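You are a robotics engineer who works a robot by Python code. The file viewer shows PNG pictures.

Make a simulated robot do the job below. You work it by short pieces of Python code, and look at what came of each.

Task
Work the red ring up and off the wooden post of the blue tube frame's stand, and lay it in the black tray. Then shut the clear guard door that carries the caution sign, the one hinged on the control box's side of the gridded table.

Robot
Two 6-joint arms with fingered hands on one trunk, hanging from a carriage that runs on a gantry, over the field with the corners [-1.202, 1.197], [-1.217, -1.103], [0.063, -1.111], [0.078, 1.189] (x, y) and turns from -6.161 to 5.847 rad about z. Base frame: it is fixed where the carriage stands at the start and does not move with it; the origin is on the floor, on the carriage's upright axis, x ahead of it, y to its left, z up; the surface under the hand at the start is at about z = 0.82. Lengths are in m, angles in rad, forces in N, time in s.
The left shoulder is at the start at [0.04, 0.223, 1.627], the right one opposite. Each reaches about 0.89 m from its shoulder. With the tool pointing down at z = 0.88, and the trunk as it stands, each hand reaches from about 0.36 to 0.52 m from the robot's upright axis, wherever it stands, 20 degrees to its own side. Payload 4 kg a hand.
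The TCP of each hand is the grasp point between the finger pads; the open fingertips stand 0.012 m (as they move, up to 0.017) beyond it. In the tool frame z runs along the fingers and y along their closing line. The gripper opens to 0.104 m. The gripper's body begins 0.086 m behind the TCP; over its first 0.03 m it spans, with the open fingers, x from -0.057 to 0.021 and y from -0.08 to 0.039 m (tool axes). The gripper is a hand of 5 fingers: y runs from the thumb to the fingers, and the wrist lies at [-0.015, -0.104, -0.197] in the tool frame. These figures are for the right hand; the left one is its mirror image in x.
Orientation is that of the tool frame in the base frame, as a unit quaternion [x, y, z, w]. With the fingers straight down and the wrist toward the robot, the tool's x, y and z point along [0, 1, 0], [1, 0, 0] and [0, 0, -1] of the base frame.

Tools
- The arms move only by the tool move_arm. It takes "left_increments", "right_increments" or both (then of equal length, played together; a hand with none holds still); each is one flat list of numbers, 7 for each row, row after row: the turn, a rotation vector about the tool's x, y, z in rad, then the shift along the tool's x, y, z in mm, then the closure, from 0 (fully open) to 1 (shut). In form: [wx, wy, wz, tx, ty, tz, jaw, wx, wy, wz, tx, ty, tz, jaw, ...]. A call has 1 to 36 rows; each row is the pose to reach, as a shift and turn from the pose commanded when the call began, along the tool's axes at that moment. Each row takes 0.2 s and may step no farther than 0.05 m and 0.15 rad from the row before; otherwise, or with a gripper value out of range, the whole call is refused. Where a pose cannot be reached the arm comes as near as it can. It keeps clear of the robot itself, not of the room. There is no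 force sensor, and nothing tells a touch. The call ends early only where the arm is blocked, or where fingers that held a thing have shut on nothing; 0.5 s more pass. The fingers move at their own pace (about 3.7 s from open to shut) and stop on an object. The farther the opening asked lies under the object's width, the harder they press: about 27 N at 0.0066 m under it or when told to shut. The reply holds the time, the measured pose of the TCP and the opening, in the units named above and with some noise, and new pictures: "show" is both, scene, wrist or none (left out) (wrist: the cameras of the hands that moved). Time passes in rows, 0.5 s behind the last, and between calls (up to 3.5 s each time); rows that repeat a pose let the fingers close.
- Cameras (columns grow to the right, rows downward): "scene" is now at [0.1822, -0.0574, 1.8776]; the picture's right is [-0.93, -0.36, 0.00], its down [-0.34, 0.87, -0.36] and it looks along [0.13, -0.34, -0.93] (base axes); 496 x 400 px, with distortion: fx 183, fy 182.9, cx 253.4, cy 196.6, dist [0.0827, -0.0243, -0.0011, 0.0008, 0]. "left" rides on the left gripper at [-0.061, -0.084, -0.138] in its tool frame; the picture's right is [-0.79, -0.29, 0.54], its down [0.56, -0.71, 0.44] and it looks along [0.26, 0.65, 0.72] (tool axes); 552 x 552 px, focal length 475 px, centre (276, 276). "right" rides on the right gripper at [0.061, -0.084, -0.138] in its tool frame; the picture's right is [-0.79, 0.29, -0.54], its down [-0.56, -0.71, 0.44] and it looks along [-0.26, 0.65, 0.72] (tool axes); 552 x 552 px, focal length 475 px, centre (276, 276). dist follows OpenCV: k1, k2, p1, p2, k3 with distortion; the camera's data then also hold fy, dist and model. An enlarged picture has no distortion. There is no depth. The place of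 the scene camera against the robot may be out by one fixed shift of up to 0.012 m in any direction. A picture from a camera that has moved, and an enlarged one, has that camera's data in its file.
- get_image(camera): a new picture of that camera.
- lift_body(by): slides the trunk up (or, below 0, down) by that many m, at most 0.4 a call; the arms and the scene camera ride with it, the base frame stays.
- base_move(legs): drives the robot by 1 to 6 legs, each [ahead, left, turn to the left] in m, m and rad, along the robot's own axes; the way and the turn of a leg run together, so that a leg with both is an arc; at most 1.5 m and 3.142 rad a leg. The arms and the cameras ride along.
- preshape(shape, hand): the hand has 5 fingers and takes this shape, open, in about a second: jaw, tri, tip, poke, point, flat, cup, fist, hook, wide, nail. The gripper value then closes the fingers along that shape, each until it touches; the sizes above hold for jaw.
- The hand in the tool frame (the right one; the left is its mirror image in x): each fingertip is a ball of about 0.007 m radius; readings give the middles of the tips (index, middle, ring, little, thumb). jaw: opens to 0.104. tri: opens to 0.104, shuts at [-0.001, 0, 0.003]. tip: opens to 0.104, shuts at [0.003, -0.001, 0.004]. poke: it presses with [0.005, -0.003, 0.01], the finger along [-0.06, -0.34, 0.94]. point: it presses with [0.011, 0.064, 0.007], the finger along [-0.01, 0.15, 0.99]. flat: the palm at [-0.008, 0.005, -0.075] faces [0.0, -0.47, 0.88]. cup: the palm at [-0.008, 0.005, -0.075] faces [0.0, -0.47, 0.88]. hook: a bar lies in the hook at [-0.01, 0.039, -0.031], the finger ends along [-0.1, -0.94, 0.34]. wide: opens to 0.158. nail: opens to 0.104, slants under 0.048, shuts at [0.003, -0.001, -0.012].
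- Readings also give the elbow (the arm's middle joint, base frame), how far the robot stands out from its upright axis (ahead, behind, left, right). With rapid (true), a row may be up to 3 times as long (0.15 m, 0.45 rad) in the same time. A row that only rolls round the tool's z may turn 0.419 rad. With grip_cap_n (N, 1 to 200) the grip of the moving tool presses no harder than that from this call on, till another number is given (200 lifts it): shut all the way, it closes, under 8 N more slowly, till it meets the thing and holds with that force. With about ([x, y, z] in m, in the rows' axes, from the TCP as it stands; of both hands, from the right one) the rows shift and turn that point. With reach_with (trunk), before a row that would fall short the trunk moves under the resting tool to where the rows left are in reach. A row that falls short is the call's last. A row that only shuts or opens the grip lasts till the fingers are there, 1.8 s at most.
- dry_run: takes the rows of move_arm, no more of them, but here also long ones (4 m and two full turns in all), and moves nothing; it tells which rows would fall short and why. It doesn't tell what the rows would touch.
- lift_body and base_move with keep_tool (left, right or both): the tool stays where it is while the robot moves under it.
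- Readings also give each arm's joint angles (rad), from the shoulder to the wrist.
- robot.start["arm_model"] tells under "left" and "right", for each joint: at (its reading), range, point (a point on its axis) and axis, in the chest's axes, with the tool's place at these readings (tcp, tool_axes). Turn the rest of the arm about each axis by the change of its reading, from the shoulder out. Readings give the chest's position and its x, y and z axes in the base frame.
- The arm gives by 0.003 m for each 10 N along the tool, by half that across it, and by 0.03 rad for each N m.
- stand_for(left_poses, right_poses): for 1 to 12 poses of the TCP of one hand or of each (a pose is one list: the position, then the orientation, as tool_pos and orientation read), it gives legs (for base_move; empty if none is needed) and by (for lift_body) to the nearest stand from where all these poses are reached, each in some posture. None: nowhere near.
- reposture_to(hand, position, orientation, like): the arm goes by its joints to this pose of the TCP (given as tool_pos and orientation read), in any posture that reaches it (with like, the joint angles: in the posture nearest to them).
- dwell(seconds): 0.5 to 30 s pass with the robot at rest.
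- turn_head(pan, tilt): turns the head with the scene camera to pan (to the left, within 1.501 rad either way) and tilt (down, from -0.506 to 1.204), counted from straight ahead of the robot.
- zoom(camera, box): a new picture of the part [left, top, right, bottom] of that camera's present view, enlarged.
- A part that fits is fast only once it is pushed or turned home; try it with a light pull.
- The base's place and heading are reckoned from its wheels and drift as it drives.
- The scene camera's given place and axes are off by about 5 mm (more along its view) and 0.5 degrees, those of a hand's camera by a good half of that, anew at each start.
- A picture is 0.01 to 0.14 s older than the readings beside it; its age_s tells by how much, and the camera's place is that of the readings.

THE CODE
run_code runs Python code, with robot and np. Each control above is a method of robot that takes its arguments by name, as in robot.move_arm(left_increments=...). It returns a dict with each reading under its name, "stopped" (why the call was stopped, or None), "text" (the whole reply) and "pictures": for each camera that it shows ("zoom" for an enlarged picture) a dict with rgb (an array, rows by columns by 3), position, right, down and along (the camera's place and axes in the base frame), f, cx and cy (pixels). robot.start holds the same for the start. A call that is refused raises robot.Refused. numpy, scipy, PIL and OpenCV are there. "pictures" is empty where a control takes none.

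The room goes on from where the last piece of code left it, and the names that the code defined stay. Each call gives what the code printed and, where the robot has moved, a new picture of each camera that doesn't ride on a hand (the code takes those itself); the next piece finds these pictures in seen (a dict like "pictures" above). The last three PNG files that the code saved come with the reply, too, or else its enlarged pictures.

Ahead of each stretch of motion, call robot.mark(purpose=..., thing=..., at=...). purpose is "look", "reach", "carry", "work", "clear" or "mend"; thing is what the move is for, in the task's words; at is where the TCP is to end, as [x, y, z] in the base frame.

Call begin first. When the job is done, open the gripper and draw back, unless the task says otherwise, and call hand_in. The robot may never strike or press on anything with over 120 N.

Request:
begin()

```text
The code runs in /workdir/runs/start0.
t: 0.0
left_tool_pos: [0.593, 0.4249, 1.2346]
left_orientation: [0.707, 0.707, -0.001, 0.0]
left_width: 0.1037
left_shape: jaw
left_fingertips: [[-0.0119, 0.0583, 0.0036], [0.0108, 0.0594, 0.0044], [0.0301, 0.0601, 0.0013], [0.0551, 0.0551, -0.0173], [-0.0003, -0.0588, 0.0015]]
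left_joint angles: [0.4, 0.412, 0.0, 1.534, 0.415, -1.292, -0.016]
left_elbow: [0.1932, 0.3624, 1.3485]
right_tool_pos: [0.3162, -0.3198, 1.2348]
right_orientation: [0.707, 0.708, 0.0, -0.001]
right_width: 0.104
right_shape: jaw
right_fingertips: [[0.0109, 0.0578, 0.0022], [-0.0101, 0.0588, 0.0043], [-0.0311, 0.0591, 0.0], [-0.0548, 0.0552, -0.0177], [0.0001, -0.0591, 0.0019]]
right_joint angles: [-0.55, 0.503, 0.0, 2.503, 0.187, -1.271, 0.417]
right_elbow: [-0.0907, -0.3868, 1.3547]
trunk travel left (down, up): [-0.8, 0.0]
robot x, y, heading: [0.0025, -0.0004, -0.004]
stands out: [0.668, 0.166, 0.487, 0.461]
chest position: [-0.0011, 0.0002, 1.6272]
chest axes: [[1.0, 0.0, 0.0], [0.0, 1.0, 0.0], [0.0, 0.0, 1.0]]
head pan, tilt: [-1.203, 1.201]
at 0 s; pictures: scene
```

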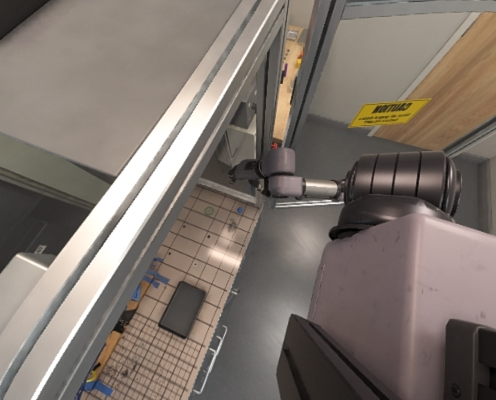

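```python
import json
s=robot.start
for k,v in s.items():
    if k not in('pictures','text'): print(k,':',v)
for k,v in s['pictures'].items():
    print(k,{a:(b if a!='rgb' else b.shape) for a,b in v.items()})
print([m for m in dir(robot) if not m.startswith('_')])
from PIL import Image
def save(p,name,scale=1):
    im=Image.fromarray(np.asarray(p['rgb']).astype(np.uint8))
    if scale!=1: im=im.resize((int(im.width*scale),int(im.height*scale)),Image.LANCZOS)
    im.save(name)
L0=robot.get_image(camera='left')['pictures']['left']
R0=robot.get_image(camera='right')['pictures']['right']
save(s['pictures']['scene'],'s0.png',2.2)
save(L0,'l0.png');save(R0,'r0.png')
```

```text
stopped : None
t : 0.0
left_tool_pos : [0.593, 0.4249, 1.2346]
left_orientation : [0.707, 0.707, -0.001, 0.0]
left_width : 0.1037
left_shape : jaw
left_fingertips : [[-0.0119, 0.0583, 0.0036], [0.0108, 0.0594, 0.0044], [0.0301, 0.0601, 0.0013], [0.0551, 0.0551, -0.0173], [-0.0003, -0.0588, 0.0015]]
left_joint angles : [0.4, 0.412, 0.0, 1.534, 0.415, -1.292, -0.016]
left_elbow : [0.1932, 0.3624, 1.3485]
right_tool_pos : [0.3162, -0.3198, 1.2348]
right_orientation : [0.707, 0.708, 0.0, -0.001]
right_width : 0.104
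right_shape : jaw
right_fingertips : [[0.0109, 0.0578, 0.0022], [-0.0101, 0.0588, 0.0043], [-0.0311, 0.0591, 0.0], [-0.0548, 0.0552, -0.0177], [0.0001, -0.0591, 0.0019]]
right_joint angles : [-0.55, 0.503, 0.0, 2.503, 0.187, -1.271, 0.417]
right_elbow : [-0.0907, -0.3868, 1.3547]
trunk travel left (down, up) : [-0.8, 0.0]
robot x, y, heading : [0.0025, -0.0004, -0.004]
stands out : [0.668, 0.166, 0.487, 0.461]
chest position : [-0.0011, 0.0002, 1.6272]
chest axes : [[1.0, 0.0, 0.0], [0.0, 1.0, 0.0], [0.0, 0.0, 1.0]]
head pan, tilt : [-1.203, 1.201]
arm_model : {'left': {'at': [0.40003, 0.41103, 0.0, 1.53432, 0.41504, -1.29172, -0.01518], 'range': [[-1.15192, 2.96706], [-0.40143, 2.56563], [0.0, 0.0], [0.03491, 2.51327], [-2.86234, 2.86234], [-2.00713, 2.00713], [-3.00197, 3.00197]], 'point': [[0.04, 0.1524, 0.0], [0.04, 0.223, 0.0], [0.0769, 0.2642, -0.0871], [0.1907, 0.3605, -0.2787], [0.2928, 0.374, -0.2693], [0.4881, 0.4397, -0.1946], [0.5212, 0.4397, -0.2385]], 'axis': [[0.0, -1.0, 0.0], [0.921, 0.0, 0.3895], [0.0, 0.0, 0.0], [0.1556, -0.9167, -0.3681], [-0.9335, -0.0146, -0.3584], [0.0122, -0.9999, 0.0091], [-0.6018, -0.0001, 0.7987]], 'slides': [False, False, False, False, False, False, False], 'tcp': [0.5925, 0.4247, -0.3918], 'tool_axes': [[0.0, 1.0, 0.0001], [1.0, 0.0, 0.0], [0.0, 0.0001, -1.0]]}, 'right': {'at': [-0.54978, 0.50318, 0.0, 2.50367, 0.18605, -1.27008, 0.41748], 'range': [[-1.15192, 2.96706], [-0.40143, 2.56563], [0.0, 0.0], [0.03491, 2.51327], [-2.86234, 2.86234], [-2.00713, 2.00713], [-3.00197, 3.00197]], 'point': [[0.04, -0.1523, 0.0], [0.04, -0.223, 0.0], [-0.0073, -0.2728, -0.0771], [-0.0917, -0.3889, -0.2729], [0.0073, -0.3593, -0.2705], [0.2115, -0.3352, -0.1945], [0.2446, -0.3352, -0.2385]], 'axis': [[0.0, -1.0, 0.0], [-0.8527, 0.0, 0.5224],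 [0.0, 0.0, 0.0], [0.2519, -0.8761, 0.4111], [0.8755, 0.3873, 0.2889], [0.3238, -0.9141, 0.2441], [0.6018, 0.0, -0.7986]], 'slides': [False, False, False, False, False, False, False], 'tcp': [0.3159, -0.3202, -0.3918], 'tool_axes': [[0.0, 1.0, 0.0], [1.0, 0.0, 0.0], [0.0, 0.0, -1.0]]}}
scene {'position': array([ 0.1822, -0.0574,  1.8776]), 'right': array([-0.933 , -0.3599,  0.    ]), 'down': array([-0.3355,  0.8696, -0.3624]), 'along': array([ 0.1304, -0.3381, -0.932 ]), 'f': 183.0, 'cx': 253.4, 'cy': 196.6, 'fy': 182.9, 'dist': array([ 0.0827, -0.0243, -0.0011,  0.0008,  0.    ]), 'model': 'radial', 'age_s': 0.045, 'rgb': (400, 496, 3)}
right {'position': array([ 0.232 , -0.2603,  1.3739]), 'right': array([ 0.287 , -0.7891,  0.543 ]), 'down': array([-0.7057, -0.5574, -0.4372]), 'along': array([ 0.6477, -0.2578, -0.717 ]), 'f': 474.8, 'cx': 276.0, 'cy': 276.0, 'age_s': 0.05, 'rgb': (552, 552, 3)}
left {'position': array([0.5078, 0.3633, 1.3726]), 'right': array([-0.2901, -0.788 , -0.5431]), 'down': array([-0.7065,  0.5591, -0.4338]), 'along': array([ 0.6456,  0.2578, -0.7189]), 'f': 474.8, 'cx': 276.0, 'cy': 276.0, 'age_s': 0.036, 'rgb': (552, 552, 3)}
['Refused', 'start']
at 0 s; pictures: s0.png, l0.png, r0.png
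```

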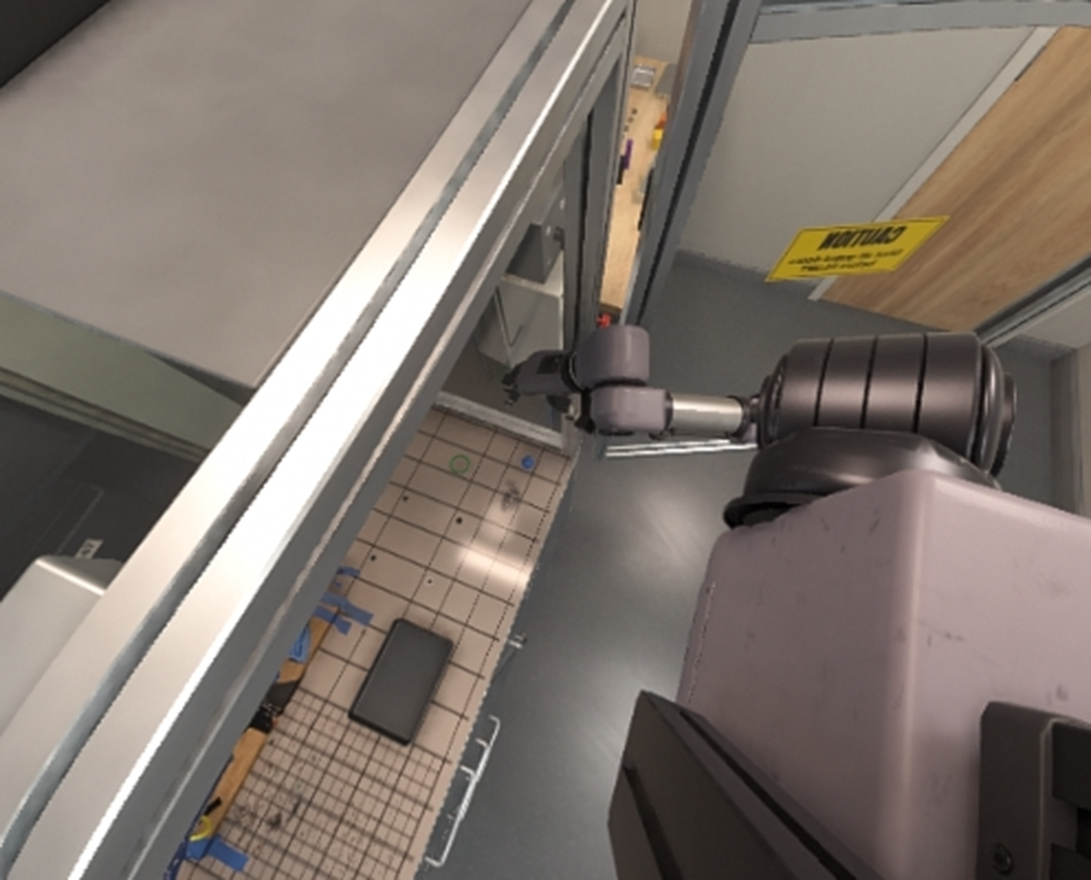

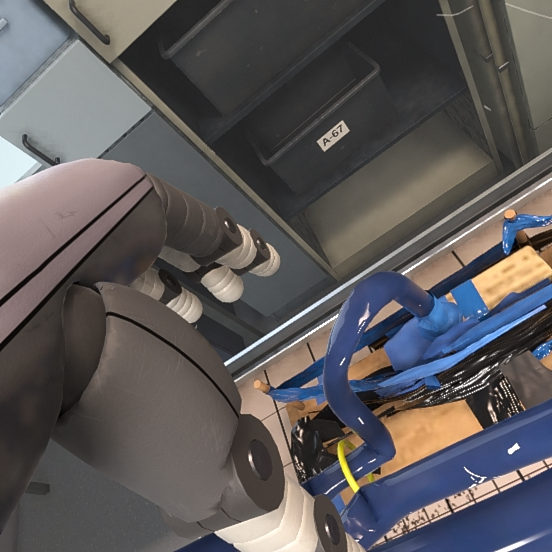

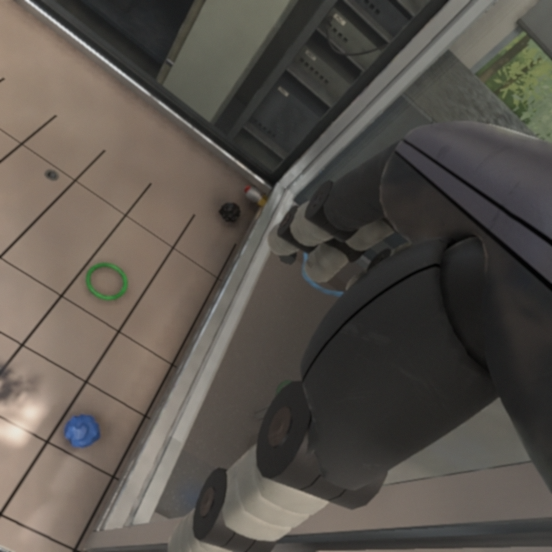

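```python
import cv2
from scipy.spatial.transform import Rotation as Rot
np.set_printoptions(precision=4,suppress=True,linewidth=160)
def K(p): return np.array([[p['f'],0,p['cx']],[0,p.get('fy',p['f']),p['cy']],[0,0,1.]])
def ray(p,u,v):
    d=p.get('dist',None)
    if d is not None:
        xy=cv2.undistortPointsIter(np.array([[[u,v]]],float),K(p),np.array(d,float),None,None,(cv2.TERM_CRITERIA_COUNT|cv2.TERM_CRITERIA_EPS,100,1e-9))[0,0]
    else: xy=[(u-p['cx'])/p['f'],(v-p['cy'])/p.get('fy',p['f'])]
    r=xy[0]*np.array(p['right'])+xy[1]*np.array(p['down'])+np.array(p['along'])
    return r/np.linalg.norm(r)
def onplane(p,u,v,val,ax=2):
    r=ray(p,u,v);o=np.array(p['position']);return o+r*(val-o[ax])/r[ax]
def proj(p,P):
    P=np.atleast_2d(P)-np.array(p['position'])
    c=np.stack([P@np.array(p['right']),P@np.array(p['down']),P@np.array(p['along'])],1)
    d=p.get('dist',None)
    if d is None: d=np.zeros(5)
    uv,_=cv2.projectPoints(c.astype(float),np.zeros(3),np.zeros(3),K(p),np.array(d,float))
    return uv[:,0]
def tri(obs):
    A=np.zeros((3,3));b=np.zeros(3)
    rs=[]
    for p,u,v in obs:
        r=ray(p,u,v);o=np.array(p['position']);M=np.eye(3)-np.outer(r,r);A+=M;b+=M@o;rs.append((M,o))
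    X=np.linalg.solve(A,b)
    return X,[round(float(np.linalg.norm(M@(X-o))),4) for M,o in rs]
S0=s['pictures']['scene']
for n,(u,v) in dict(corner=(575,457),edge=(415,870),tray1=(400,618),tray2=(453,645),tray3=(408,745),tray4=(349,716),green=(459,464),blue=(527,462)).items():
    print(n,onplane(S0,u/2.2,v/2.2,0.82))
print(tri([(S0,459/2.2,464/2.2),(R0,107,281)]))
print(tri([(S0,527/2.2,462/2.2),(R0,82,431)]))
for (u,v) in [(535,0),(255,390),(0,760),(620,0),(70,880),(440,400),(160,880)]:
    r=ray(S0,u/2.2,v/2.2);print((u,v),r,r[0]/r[2])
```

```text
corner [ 0.2591 -0.3909  0.82  ]
edge [0.2619 0.4899 0.82  ]
tray1 [0.5065 0.1271 0.82  ]
tray2 [0.3655 0.1338 0.82  ]
tray3 [0.3696 0.3283 0.82  ]
tray4 [0.5121 0.3274 0.82  ]
green [ 0.5472 -0.2586  0.82  ]
blue [ 0.3769 -0.3301  0.82  ]
(array([ 0.5326, -0.2506,  0.8626]), [0.0001, 0.0001])
(array([ 0.3643, -0.3118,  0.8935]), [0.0011, 0.0011])
(535, 0) [ 0.365  -0.842  -0.3972] -0.9190414543118266
(255, 390) [ 0.6786 -0.1333 -0.7223] -0.9395528926564172
(0, 760) [ 0.6013  0.4422 -0.6655] -0.903435787129725
(620, 0) [ 0.2336 -0.8881 -0.3958] -0.5902023431031899
(70, 880) [ 0.4577  0.5371 -0.7085] -0.6460396556161848
(440, 400) [ 0.4096 -0.2906 -0.8647] -0.4736940594393886
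(160, 880) [ 0.3755  0.5268 -0.7625] -0.49245010242783543
at 0 s; pictures: none, as the robot has not moved
```

```python
robot.mark(purpose='look',thing='red ring on the wooden post',at=[0.593,0.425,1.235])
r=robot.turn_head(pan=0.45,tilt=1.05)
print(r['text'])
S1=r['pictures']['scene']
print({a:b for a,b in S1.items() if a!='rgb'})
save(S1,'s1.png',2.2)
```

```text
t: 2.1
left_tool_pos: [0.593, 0.4249, 1.2346]
left_orientation: [0.707, 0.707, -0.001, 0.0]
left_width: 0.1037
left_shape: jaw
left_fingertips: [[-0.0119, 0.0583, 0.0036], [0.0108, 0.0594, 0.0044], [0.0301, 0.0601, 0.0013], [0.0551, 0.0551, -0.0173], [-0.0003, -0.0588, 0.0015]]
left_joint angles: [0.4, 0.412, 0.0, 1.534, 0.415, -1.292, -0.016]
left_elbow: [0.1928, 0.3624, 1.3474]
right_tool_pos: [0.3162, -0.3198, 1.2348]
right_orientation: [0.707, 0.708, 0.0, -0.001]
right_width: 0.104
right_shape: jaw
right_fingertips: [[0.0109, 0.0578, 0.0022], [-0.0101, 0.0588, 0.0043], [-0.0311, 0.0591, 0.0], [-0.0548, 0.0552, -0.0177], [0.0001, -0.0591, 0.0019]]
right_joint angles: [-0.55, 0.503, 0.0, 2.503, 0.187, -1.271, 0.417]
right_elbow: [-0.0907, -0.3868, 1.3547]
trunk travel left (down, up): [-0.8, 0.0]
robot x, y, heading: [0.0025, -0.0004, -0.004]
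stands out: [0.668, 0.166, 0.487, 0.461]
chest position: [-0.0011, 0.0002, 1.6272]
chest axes: [[1.0, 0.0, 0.0], [0.0, 1.0, 0.0], [0.0, 0.0, 1.0]]
head pan, tilt: [0.45, 1.049]
{'position': array([0.2268, 0.0323, 1.8879]), 'right': array([ 0.436, -0.9  ,  0.   ]), 'down': array([-0.7805, -0.3781, -0.4979]), 'along': array([ 0.4481,  0.2171, -0.8672]), 'f': 183.0, 'cx': 253.4, 'cy': 196.6, 'fy': 182.9, 'dist': array([ 0.0827, -0.0243, -0.0011,  0.0008,  0.    ]), 'model': 'radial', 'age_s': 0.043}
at 2 s; pictures: scene, s1.png
```

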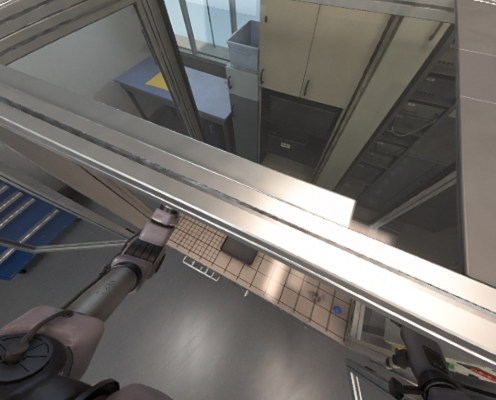

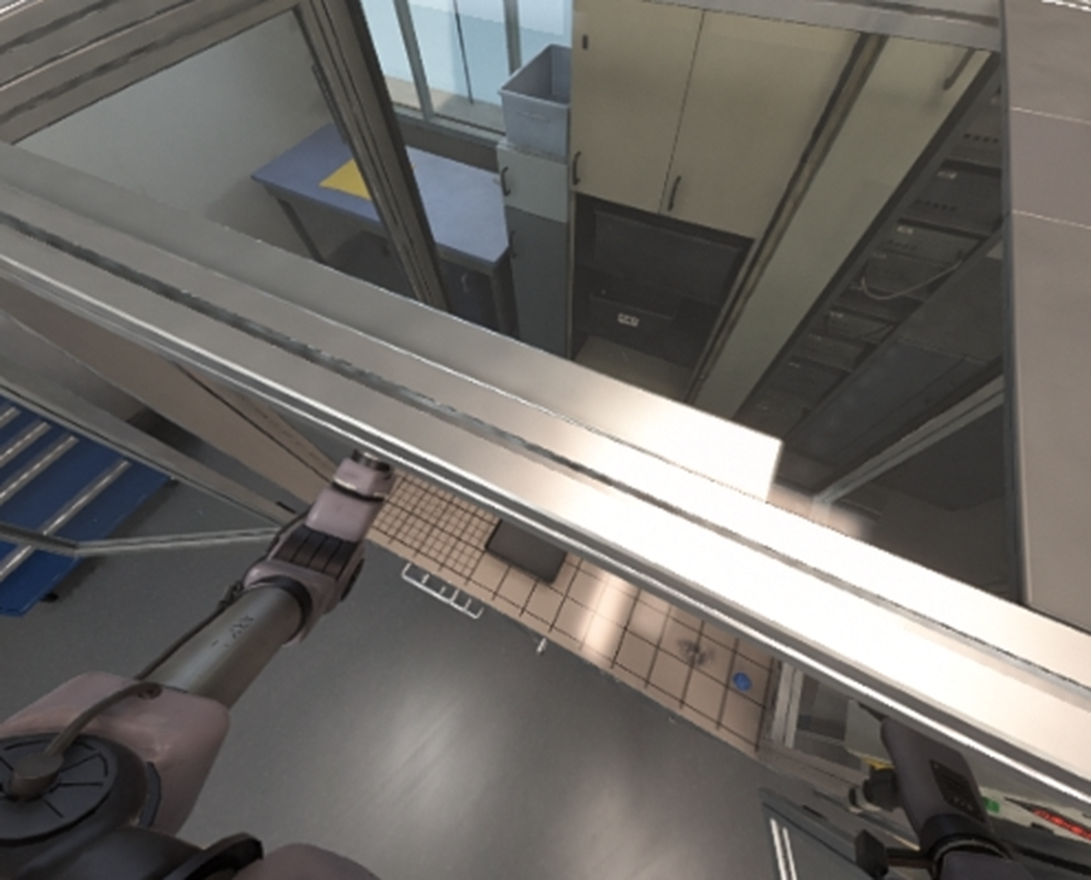

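```python
for z in (0.8,0.85):
  print('z',z)
  for (u,v) in [(605,455),(755,448)]: print('Rdoor bottom',onplane(S0,u/2.2,v/2.2,z))
  for (u,v) in [(770,820),(785,880)]: print('Rdoor bottom S1',onplane(S1,u/2.2,v/2.2,z))
  for (u,v) in [(280,535),(75,547)]: print('Ldoor bottom',onplane(S1,u/2.2,v/2.2,z))
for z in (1.65,1.7):
  for (u,v) in [(750,42),(900,28),(1085,30)]: print('Rdoor top',onplane(S0,u/2.2,v/2.2,z))
print(tri([(S0,527/2.2,462/2.2),(R0,82,431),(S1,742/2.2,681/2.2)]))
for (u,v) in [(0,265),(500,505),(1090,800),(0,180),(1090,630),(780,440),(0,140)]:
    r=ray(S1,u/2.2,v/2.2);print((u,v),r,r[0]/r[2])
z1=robot.zoom(camera='scene',box=[320,270,496,400])['pictures']['zoom'];save(z1,'z1.png')
z2=robot.zoom(camera='scene',box=[0,130,200,300])['pictures']['zoom'];save(z2,'z2.png')
z3=robot.zoom(camera='left',box=[230,190,552,512])['pictures']['zoom'];save(z3,'z3.png')
print(z1['rgb'].shape,{a:b for a,b in z1.items() if a!='rgb'})
```

```text
z 0.8
Rdoor bottom [ 0.1842 -0.4331  0.8   ]
Rdoor bottom [-0.1956 -0.6024  0.8   ]
Rdoor bottom S1 [ 0.1895 -0.4411  0.8   ]
Rdoor bottom S1 [ 0.1198 -0.4805  0.8   ]
Ldoor bottom [0.188  0.8278 0.8   ]
Ldoor bottom [-0.0478  1.2598  0.8   ]
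z 0.85
Rdoor bottom [ 0.1841 -0.4157  0.85  ]
Rdoor bottom [-0.178  -0.5771  0.85  ]
Rdoor bottom S1 [ 0.1912 -0.4194  0.85  ]
Rdoor bottom S1 [ 0.1247 -0.4569  0.85  ]
Ldoor bottom [0.1897 0.7913 0.85  ]
Ldoor bottom [-0.0352  1.2034  0.85  ]
Rdoor top [ 0.1887 -0.547   1.65  ]
Rdoor top [ 0.0691 -0.6089  1.65  ]
Rdoor top [-0.0883 -0.6719  1.65  ]
Rdoor top [ 0.1873 -0.4394  1.7   ]
Rdoor top [ 0.094  -0.4877  1.7   ]
Rdoor top [-0.0289 -0.5369  1.7   ]
(array([ 0.371 , -0.3154,  0.8811]), [0.0054, 0.0027, 0.0079])
(0, 265) [ 0.11    0.9096 -0.4006] -0.2746563782721425
(500, 505) [ 0.2397  0.2703 -0.9325] -0.2570969767695599
(1090, 800) [ 0.1749 -0.6771 -0.7148] -0.2447599793511139
(0, 180) [ 0.1947  0.9235 -0.3304] -0.5892345142525859
(1090, 630) [ 0.3792 -0.6453 -0.6631] -0.571897626513428
(780, 440) [ 0.5887 -0.2428 -0.771 ] -0.7635236812686068
(0, 140) [ 0.2315  0.9263 -0.2973] -0.7789115560822409
(394, 496, 3) {'position': array([0.2268, 0.0323, 1.8879]), 'right': array([ 0.436, -0.9  ,  0.   ]), 'down': array([-0.7805, -0.3781, -0.4979]), 'along': array([ 0.4481,  0.2171, -0.8672]), 'f': 535.0, 'cx': -182.8, 'cy': -189.4, 'age_s': 0.043}
at 2 s; pictures: z1.png, z2.png, z3.png
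```

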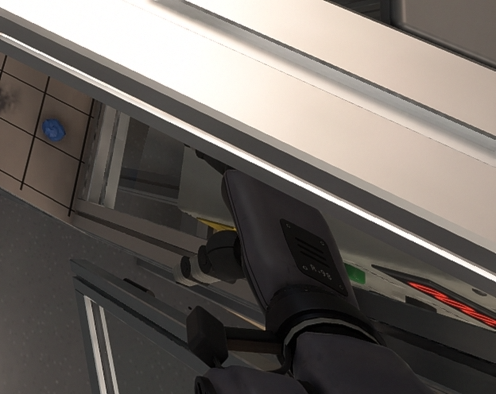

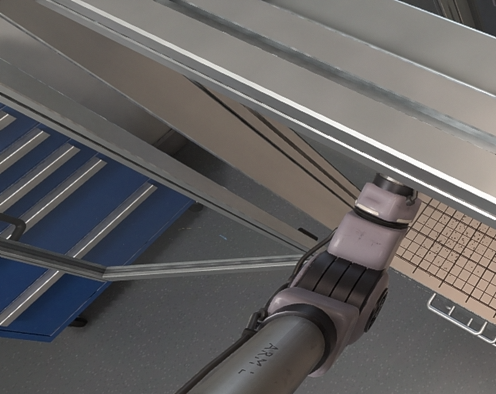

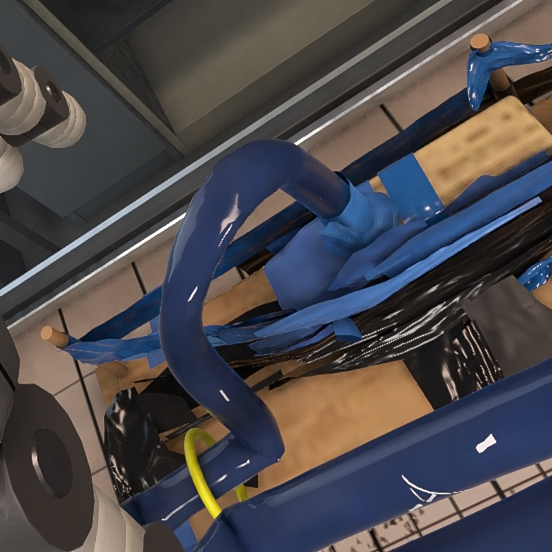

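```python
robot.mark(purpose='look',thing='red ring on the wooden post',at=[0.413,0.465,1.235])
r=robot.base_move(legs=[[-0.18,0.04,0]])
print(r['text'])
S2=r['pictures']['scene']
print({a:b for a,b in S2.items() if a!='rgb'})
save(S2,'s2.png',2.2)
L2=robot.get_image(camera='left')['pictures']['left']
R2=robot.get_image(camera='right')['pictures']['right']
save(L2,'l2.png',1.6);save(R2,'r2.png',1.6)
```

```text
t: 3.8
left_tool_pos: [0.4108, 0.4684, 1.2349]
left_orientation: [0.706, 0.708, 0.0, 0.0]
left_width: 0.1036
left_shape: jaw
left_fingertips: [[-0.0119, 0.0583, 0.0036], [0.0108, 0.0594, 0.0044], [0.0301, 0.0601, 0.0013], [0.0551, 0.0551, -0.0173], [-0.0003, -0.0588, 0.0015]]
left_joint angles: [0.4, 0.412, 0.0, 1.534, 0.415, -1.292, -0.016]
left_elbow: [0.0087, 0.4052, 1.3473]
right_tool_pos: [0.1381, -0.2784, 1.2351]
right_orientation: [0.706, 0.709, 0.0, 0.0]
right_width: 0.104
right_shape: jaw
right_fingertips: [[0.0109, 0.0578, 0.0022], [-0.0101, 0.0588, 0.0043], [-0.0311, 0.0591, 0.0], [-0.0548, 0.0552, -0.0177], [0.0001, -0.0591, 0.0019]]
right_joint angles: [-0.55, 0.503, 0.0, 2.503, 0.185, -1.271, 0.417]
right_elbow: [-0.2697, -0.3485, 1.3547]
trunk travel left (down, up): [-0.8, 0.0]
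robot x, y, heading: [-0.1772, 0.0412, 0.006]
stands out: [0.668, 0.166, 0.487, 0.461]
chest position: [-0.1805, 0.0403, 1.627]
chest axes: [[1.0, 0.0042, -0.0001], [-0.0042, 1.0, 0.0], [0.0001, 0.0, 1.0]]
head pan, tilt: [0.452, 1.049]
{'position': array([0.0472, 0.0736, 1.8878]), 'right': array([ 0.4398, -0.8981,  0.    ]), 'down': array([-0.7789, -0.3814, -0.4979]), 'along': array([ 0.4471,  0.219 , -0.8672]), 'f': 183.0, 'cx': 253.4, 'cy': 196.6, 'fy': 182.9, 'dist': array([ 0.0827, -0.0243, -0.0011,  0.0008,  0.    ]), 'model': 'radial', 'age_s': 0.039}
at 4 s; pictures: scene, s2.png, l2.png, r2.png
```

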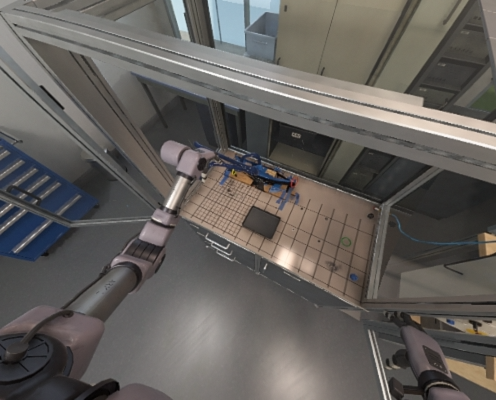

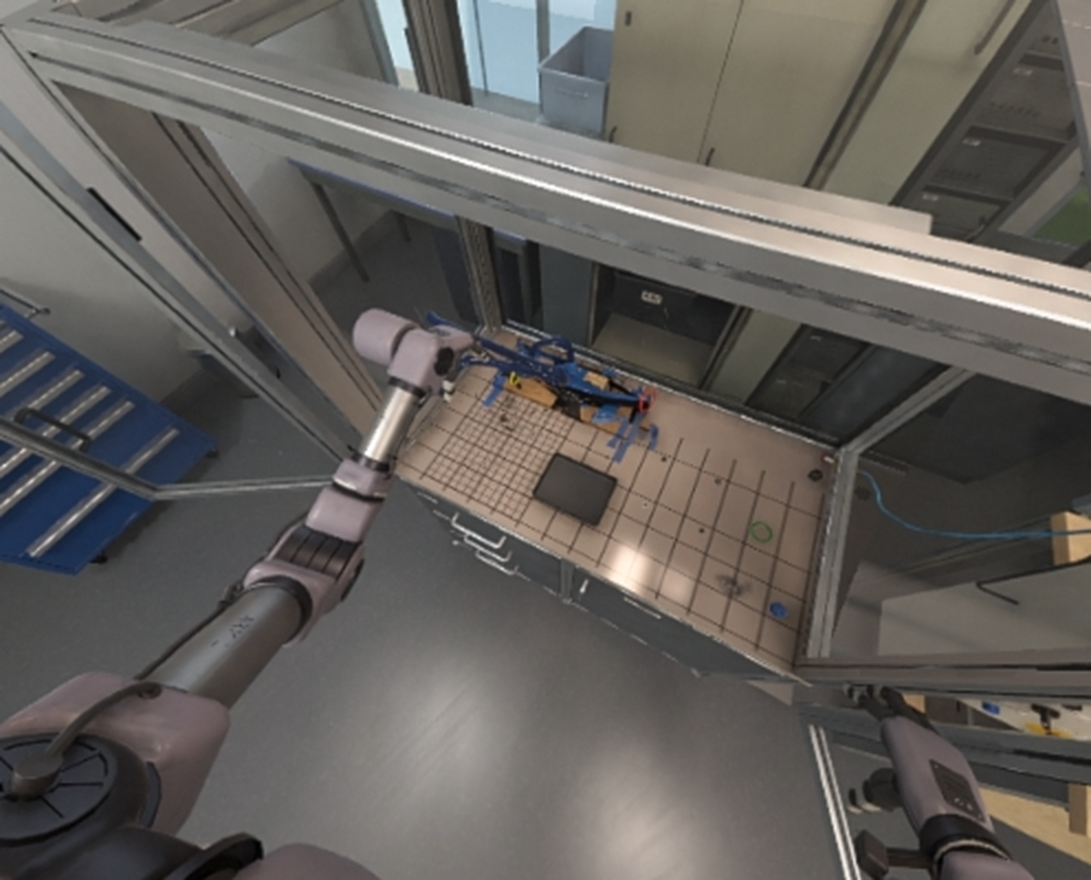

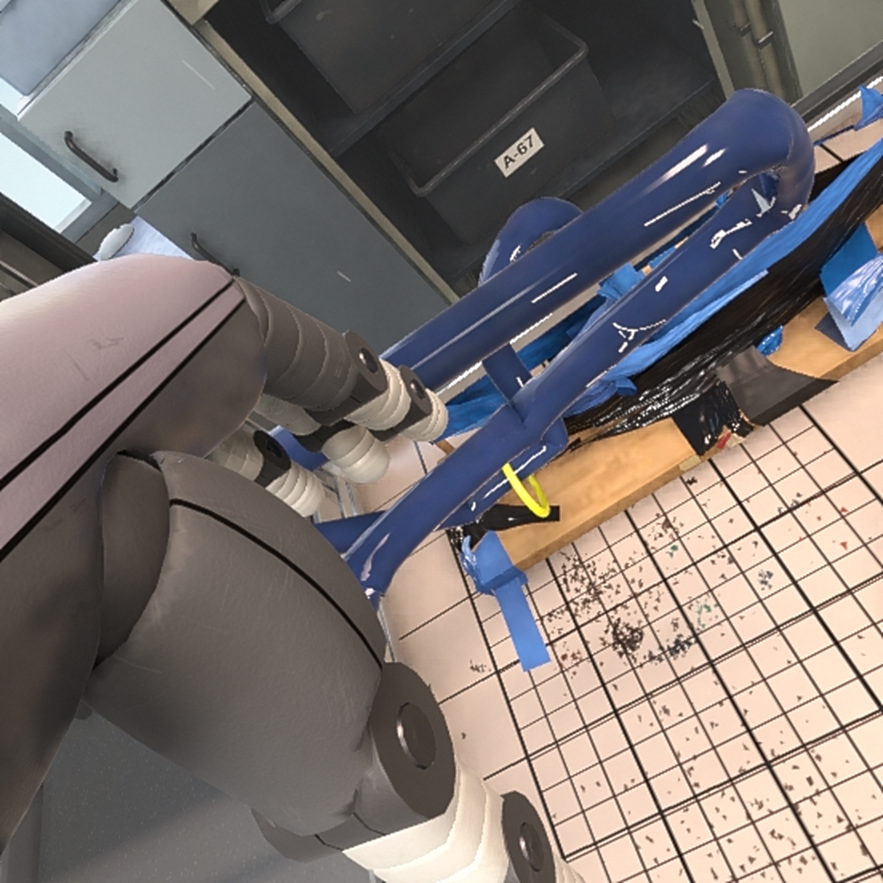

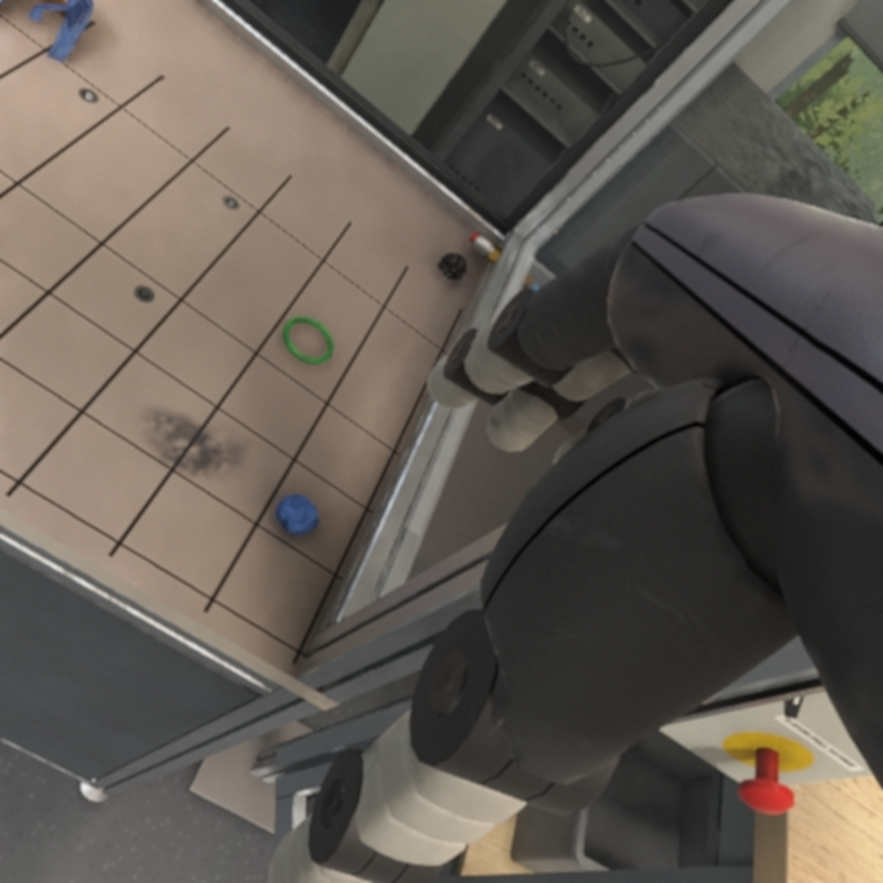

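```python
Z2a=robot.zoom(camera='scene',box=[268,163,318,203])['pictures']['zoom'];save(Z2a,'z1.png',2)
Z2b=robot.zoom(camera='scene',box=[190,135,325,245])['pictures']['zoom'];save(Z2b,'z2.png',2)
print(tri([(R0,107,281),(R2,308/1.6,340/1.6)]))
print(tri([(R0,51,174),(R2,231/1.6,202/1.6)]))
print(tri([(R0,150,184),(R2,350/1.6,223/1.6)]))
print(tri([(R0,104,151),(R2,291/1.6,176/1.6)]))
print(tri([(R0,107,281),(R2,308/1.6,340/1.6),(S2,762/2.2,531/2.2),(S0,459/2.2,464/2.2)]))
for z in (0.85,0.9,0.95): print(onplane(S2,645/2.2,403/2.2,z))
```

```text
(array([ 0.5598, -0.2489,  0.8171]), [0.001, 0.001])
(array([ 0.6522, -0.1106,  0.8164]), [0.0003, 0.0003])
(array([ 0.7417, -0.2166,  0.8156]), [0.0008, 0.0008])
(array([ 0.7405, -0.1377,  0.8178]), [0.0009, 0.0009])
(array([ 0.5393, -0.2521,  0.8513]), [0.0016, 0.0095, 0.012, 0.0028])
[0.7955 0.1392 0.85  ]
[0.7594 0.1361 0.9   ]
[0.7234 0.1329 0.95  ]
at 4 s; pictures: z1.png, z2.png
```

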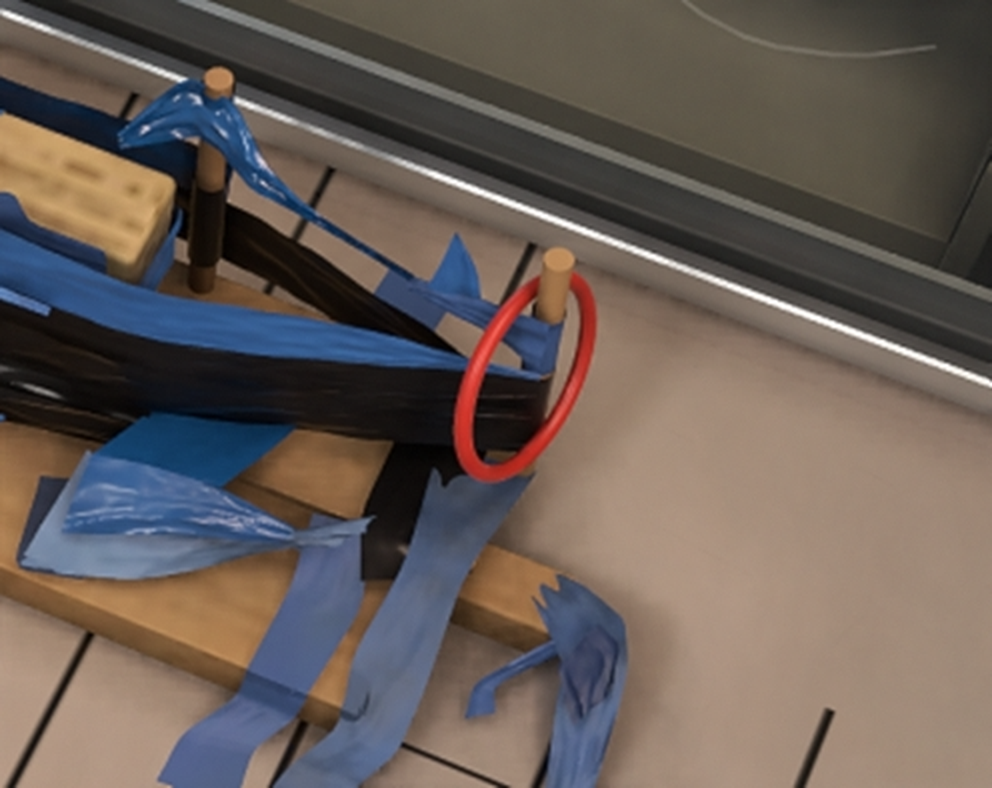

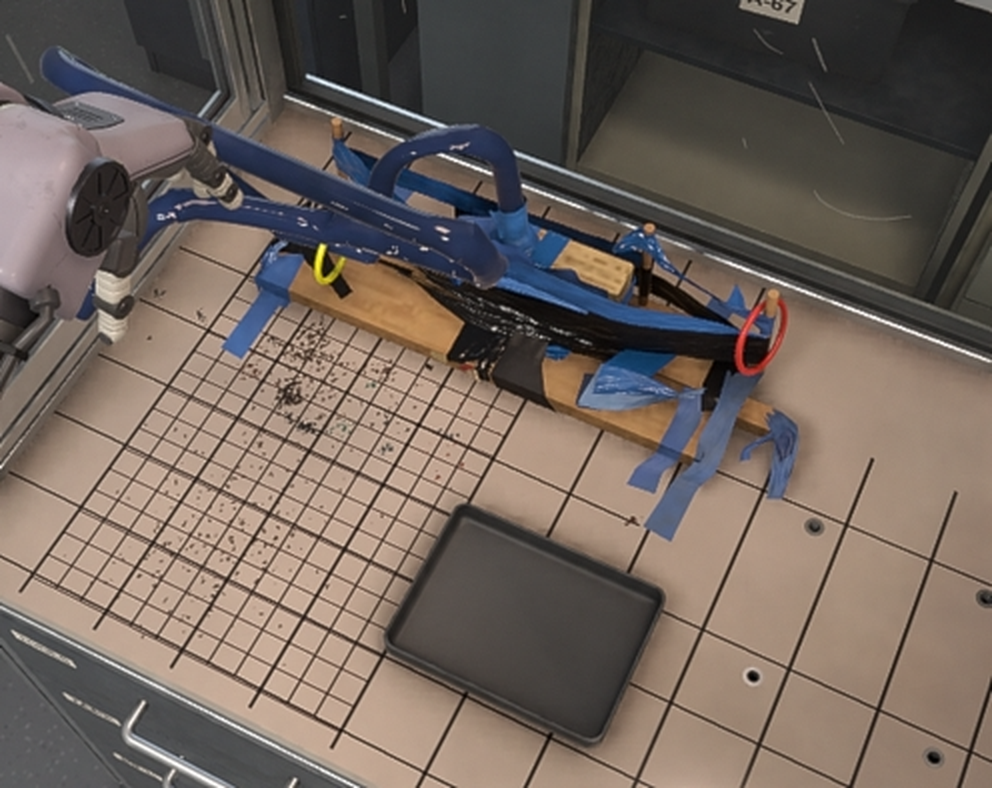

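```python
from scipy.optimize import least_squares
print('post2',tri([(z3|dict(),481,42),(Z2a,218/2,76/2)]))
print('post3',tri([(z3,49,334),(Z2b,337/2,121/2)]))
print('hole',onplane(Z2b,814/2,526/2,0.817),onplane(R2,88/1.6,95/1.6,0.817))
print('lineend',onplane(Z2b,872/2,459/2,0.817),onplane(Z2a,830/2,710/2,0.817),onplane(R2,163/1.6,76/1.6,0.817))
print('hole2',onplane(Z2b,934/2,757/2,0.817),onplane(R2,144/1.6,293/1.6,0.817))
print('tape end',onplane(Z2b,241/2,358/2,0.817),onplane(L2,549/1.6,661/1.6,0.817))
for n,(u,v) in dict(a=(462,503),b=(668,592),c=(597,746),d=(382,645)).items(): print('tray',onplane(Z2b,u/2,v/2,0.835))
print('back',onplane(Z2a,800/2,355/2,0.817),onplane(Z2a,980/2,422/2,0.817))
for z in (0.94,0.96,0.98): print('posttop',onplane(Z2a,559/2,259/2,z))
def redmask(p):
    a=np.asarray(p['rgb']).astype(float)
    return (a[...,0]>90)&(a[...,0]>1.9*a[...,1])&(a[...,0]>1.9*a[...,2])&(np.abs(a[...,1]-a[...,2])<28)
from scipy import ndimage as ndi
def skel(m):
    m=ndi.binary_closing(m,iterations=2)
    d=ndi.distance_transform_edt(m); d=ndi.gaussian_filter(d,1)
    lap=ndi.laplace(d)
    v,u=np.nonzero((lap<-0.4)&(d>0.5*np.percentile(d[m],90)))
    return np.stack([u,v],1).astype(float)
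def circ(c,n,R,N=360):
    n=n/np.linalg.norm(n);a=np.cross([0,0,1.],n);
    if np.linalg.norm(a)<1e-6:a=np.array([1.,0,0])
    a/=np.linalg.norm(a);b=np.cross(n,a)
    t=np.linspace(0,2*np.pi,N,endpoint=False)
    return c+R*(np.outer(np.cos(t),a)+np.outer(np.sin(t),b))
def nvec(az,el): return np.array([np.cos(az)*np.cos(el),np.sin(az)*np.cos(el),np.sin(el)])
from scipy.spatial import cKDTree
def cdist(p,pts,c,n,R):
    uv=proj(p,circ(c,n,R));d,i=cKDTree(uv).query(pts)
    t=uv[(i+1)%len(uv)]-uv[i-1];t/=np.linalg.norm(t,axis=1)[:,None]+1e-9
    e=pts-uv[i];return e[:,0]*t[:,1]-e[:,1]*t[:,0]
pts2=skel(redmask(Z2a));print(len(pts2))
for az,el in [(-1.9,0.37),(2.0,0.3)]:
    f=lambda x:cdist(Z2a,pts2,np.array([x[0],x[1],0.92]),nvec(x[2],x[3]),x[4])
    c0=onplane(Z2a,525/2,376/2,0.92)
    o=least_squares(f,[c0[0],c0[1],az,el,0.032],loss='soft_l1',x_scale=[.01,.01,.3,.3,.01]);print(o.x,nvec(*o.x[2:4]),np.std(o.fun))
AM=s['arm_model']
def fk(hand,q,full=False):
    m=AM[hand];T=np.eye(4);P=[]
    for i in range(7):
        a=np.array(m['axis'][i]);p=np.array(m['point'][i])
        P.append(T[:3,:3]@p+T[:3,3])
        if np.linalg.norm(a)<.5: continue
        R=Rot.from_rotvec(a/np.linalg.norm(a)*(q[i]-m['at'][i])).as_matrix()
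        A=np.eye(4);A[:3,:3]=R;A[:3,3]=p-R@p;T=T@A
    pos=T[:3,:3]@np.array(m['tcp'])+T[:3,3];R=T[:3,:3]@np.array(m['tool_axes']).T
    return (pos,R,np.array(P)) if full else (pos,R)
IDX=[0,1,3,4,5,6]
def ik(hand,pos,R,base,q0):
    # base=(x,y,heading,chest z)
    Rb=Rot.from_euler('z',base[2]).as_matrix();o=np.array([base[0],base[1],base[3]])
    p=Rb.T@(np.array(pos)-o);Rr=Rb.T@R
    rg=np.array(AM[hand]['range'])[IDX]
    def f(x):
        q=np.zeros(7);q[IDX]=x;a,b=fk(hand,q)
        return np.r_[(a-p),0.2*Rot.from_matrix(b@Rr.T).as_rotvec()]
    r=least_squares(f,np.clip(np.array(q0)[IDX],rg[:,0]+1e-4,rg[:,1]-1e-4),bounds=(rg[:,0],rg[:,1]))
    q=np.zeros(7);q[IDX]=r.x
    return q,np.linalg.norm(r.fun),fk(hand,q,True)[2]@Rb.T+o
print(fk('right',s['right_joint angles']))
```

```text
post2 (array([0.7941, 0.2645, 0.9433]), [0.0112, 0.0112])
post3 (array([0.6866, 0.5095, 1.0825]), [0.0041, 0.0041])
hole [0.6568 0.0243 0.817 ] [0.6519 0.048  0.817 ]
lineend [ 0.7464 -0.0018  0.817 ] [ 0.7474 -0.0017  0.817 ] [0.7431 0.0221 0.817 ]
hole2 [ 0.4985 -0.1324  0.817 ] [ 0.4931 -0.1099  0.817 ]
tape end [0.5855 0.5817 0.817 ] [0.5678 0.5914 0.817 ]
tray [0.5298 0.3154 0.835 ]
tray [0.5307 0.1178 0.835 ]
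tray [0.3794 0.1193 0.835 ]
tray [0.3794 0.3166 0.835 ]
back [0.8833 0.0521 0.817 ] [ 0.8836 -0.0141  0.817 ]
posttop [0.7892 0.1358 0.94  ]
posttop [0.7735 0.1345 0.96  ]
posttop [0.7579 0.1332 0.98  ]
519
[ 0.7563  0.1312 -1.8553  0.315   0.0338] [-0.2669 -0.9126  0.3098] 0.7128486531026919
[0.7563 0.132  1.8677 0.4305 0.0338] [-0.2659  0.869   0.4173] 0.7128261895710735
(array([ 0.3155, -0.3202, -0.3923]), array([[-0.0001,  1.    , -0.002 ],
       [ 1.    ,  0.0001,  0.0002],
       [ 0.0002, -0.002 , -1.    ]]))
at 4 s; pictures: none, as the robot has not moved
```

```python
def frame(z,yhint):
    z=np.array(z,float);z/=np.linalg.norm(z);y=np.array(yhint,float);y-=z*(y@z);y/=np.linalg.norm(y)
    return np.stack([np.cross(y,z),y,z],1)
n=np.array([-0.267,-0.913,0.31]);c=np.array([0.752,0.15,0.92])
Rg=frame(-n,np.cross(-n,[0,0,1]));print(Rg)
poses={'pre':(c+n*0.13+[0,0,0.03],Rg),'g':(c,Rg),'up':(c+[0,0,0.1],Rg),
 'tray':(np.array([0.45,0.23,0.84]),frame([0,0.3,-0.95],[1,0,0])),
 'tray2':(np.array([0.45,0.23,0.84]),Rot.from_euler('z',0.5).as_matrix()@frame([0,0.3,-0.95],[1,0,0]))}
for base in [(-0.03,0.15,0.35,1.30),(-0.03,0.15,0.0,1.23),(-0.03,0.22,0.35,1.30),(-0.03,0.1,0.35,1.30),(-0.03,0.15,0.5,1.33),(0.0,0.2,0.0,1.25)]:
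    print(base);q=np.array([0.6,0.3,0,1.0,0,0.5,0])
    for k,(p,R) in poses.items():
        sols=[]
        for q0 in ([0.6,0.3,0,1.0,0,0.5,0],[0.6,0.3,0,1.0,0,-0.5,0],[0.6,0.3,0,1.0,1.5,-0.5,1.5],[0.6,0.3,0,1.0,-1.5,-0.5,-1.5]):
            q,e,P=ik('right',p,R,base,q0)
            if e<1e-3 and not any(np.allclose(q,x,atol=.02) for x in sols): sols.append(q);print('  ',k,q.round(2),'elbow',P[3].round(2),'wrist',P[5].round(2))
        if not sols: print('  ',k,'none',e)
print(robot.stand_for(right_poses=[list(map(float,np.r_[p,Rot.from_matrix(R).as_quat()])) for p,R in poses.values()])['text'])
```

```text
[[ 0.087   0.9598  0.2669]
 [ 0.2974 -0.2807  0.9126]
 [ 0.9508 -0.     -0.3099]]
(-0.03, 0.15, 0.35, 1.3)
   pre [ 0.27  0.5   0.    1.54  1.01 -0.57  0.86] elbow [ 0.24 -0.16  1.02] wrist [ 0.56 -0.12  1.04]
   g [ 0.5   0.19  0.    1.15  0.97 -0.47  0.55] elbow [ 0.28 -0.04  1.02] wrist [ 0.6  -0.01  0.97]
   up [ 0.5   0.2   0.    1.41  0.66 -0.66  0.91] elbow [ 0.28 -0.04  1.02] wrist [ 0.6  -0.01  1.07]
   up [ 0.52  0.34  0.    1.06 -1.88  0.51 -2.78] elbow [ 0.3  -0.09  1.03] wrist [ 0.6  -0.01  1.07]
   tray none 0.040383778389157444
   tray2 [ 0.04 -0.37  0.    1.86  0.02 -1.3  -0.15] elbow [0.08 0.09 0.98] wrist [0.39 0.12 1.02]
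(-0.03, 0.15, 0.0, 1.23)
   pre [ 0.68  0.02  0.    1.3   0.82 -0.9   0.63] elbow [ 0.25 -0.08  0.98] wrist [ 0.56 -0.12  1.04]
   pre [ 0.71  0.14  0.    0.92 -1.9   0.76 -2.97] elbow [ 0.26 -0.12  0.99] wrist [ 0.56 -0.12  1.04]
   g [ 0.91 -0.11  0.    0.31 -1.51  0.49  2.67] elbow [ 0.3  -0.03  1.04] wrist [ 0.6  -0.01  0.97]
   g [ 0.84 -0.18  0.    0.8   0.86 -0.59  0.35] elbow [ 0.28 -0.01  1.03] wrist [ 0.6  -0.01  0.97]
   up [ 0.84 -0.22  0.    1.07  0.58 -0.78  0.67] elbow [0.28 0.   1.03] wrist [ 0.6  -0.01  1.07]
   up [ 0.87 -0.07  0.    0.73 -2.1   0.63 -2.91] elbow [ 0.29 -0.05  1.03] wrist [ 0.6  -0.01  1.07]
   tray none 0.07318372513907663
   tray2 none 0.07859325986605666
(-0.03, 0.22, 0.35, 1.3)
   pre [ 0.22  0.69  0.    1.49  1.33 -0.52  0.71] elbow [ 0.24 -0.15  1.05] wrist [ 0.56 -0.12  1.04]
   g [ 0.45  0.34  0.    1.18  1.18 -0.51  0.47] elbow [ 0.28 -0.03  1.02] wrist [ 0.6  -0.01  0.97]
   up [ 0.44  0.37  0.    1.45  0.86 -0.66  0.88] elbow [ 0.28 -0.04  1.02] wrist [ 0.6  -0.01  1.07]
   up [ 0.47  0.46  0.    1.05 -1.66  0.54 -2.9 ] elbow [ 0.29 -0.06  1.04] wrist [ 0.6  -0.01  1.07]
   tray [-0.11 -0.39  0.    1.97 -0.27 -1.13  0.29] elbow [0.03 0.15 0.98] wrist [0.35 0.16 1.02]
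   tray2 [-0.03 -0.15  0.    1.99  0.22 -1.35 -0.08] elbow [0.08 0.08 0.96] wrist [0.39 0.12 1.02]
(-0.03, 0.1, 0.35, 1.3)
   pre [ 0.32  0.36  0.    1.55  0.84 -0.61  0.9 ] elbow [ 0.25 -0.17  1.  ] wrist [ 0.56 -0.12  1.04]
   pre [ 0.34  0.46  0.    1.15 -1.62  0.49 -2.92] elbow [ 0.26 -0.19  1.02] wrist [ 0.56 -0.12  1.04]
   g [ 0.54  0.09  0.    1.08  0.85 -0.43  0.57] elbow [ 0.29 -0.06  1.02] wrist [ 0.6  -0.01  0.97]
   up [ 0.54  0.08  0.    1.36  0.54 -0.64  0.92] elbow [ 0.28 -0.05  1.02] wrist [ 0.6  -0.01  1.07]
   up [ 0.56  0.25  0.    1.03 -2.02  0.48 -2.72] elbow [ 0.3  -0.1   1.03] wrist [ 0.6  -0.01  1.07]
   tray none 0.05476468550149383
   tray2 none 0.043871686038201255
(-0.03, 0.15, 0.5, 1.33)
   pre [ 0.03  0.71  0.    1.58  1.07 -0.31  1.  ] elbow [ 0.25 -0.21  1.07] wrist [ 0.56 -0.12  1.04]
   g [ 0.34  0.36  0.    1.21  1.08 -0.35  0.61] elbow [ 0.29 -0.07  1.04] wrist [ 0.6  -0.01  0.97]
   up [ 0.32  0.4   0.    1.49  0.68 -0.51  1.08] elbow [ 0.29 -0.08  1.04] wrist [ 0.6  -0.01  1.07]
   up [ 0.34  0.51  0.    1.12 -1.66  0.38 -2.82] elbow [ 0.31 -0.11  1.06] wrist [ 0.6  -0.01  1.07]
   tray [-0.13 -0.39  0.    1.85 -0.4  -0.99  0.5 ] elbow [0.04 0.08 1.01] wrist [0.35 0.16 1.02]
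   tray2 [-0.07 -0.18  0.    1.9   0.11 -1.19  0.02] elbow [0.09 0.03 0.99] wrist [0.39 0.12 1.02]
(0.0, 0.2, 0.0, 1.25)
   pre [ 0.58  0.14  0.    1.41  0.94 -0.92  0.62] elbow [ 0.25 -0.07  0.98] wrist [ 0.56 -0.12  1.04]
   pre [ 0.61  0.24  0.    1.   -1.79  0.8  -3.  ] elbow [ 0.26 -0.1   0.99] wrist [ 0.56 -0.12  1.04]
   g [ 0.68 -0.1   0.    1.03  0.88 -0.68  0.39] elbow [0.28 0.01 1.  ] wrist [ 0.6  -0.01  0.97]
   up [ 0.7  -0.14  0.    1.28  0.65 -0.87  0.67] elbow [0.28 0.02 1.01] wrist [ 0.6  -0.01  1.07]
   up [ 0.73  0.02  0.    0.93 -2.06  0.71 -2.88] elbow [ 0.29 -0.03  1.01] wrist [ 0.6  -0.01  1.07]
   tray none 0.05697296258264097
   tray2 none 0.05551145091613352
legs: [[0.225, 0.3, 0.0], [0.0, 0.0, 0.262]]
by: -0.5
at 4 s; pictures: scene
```

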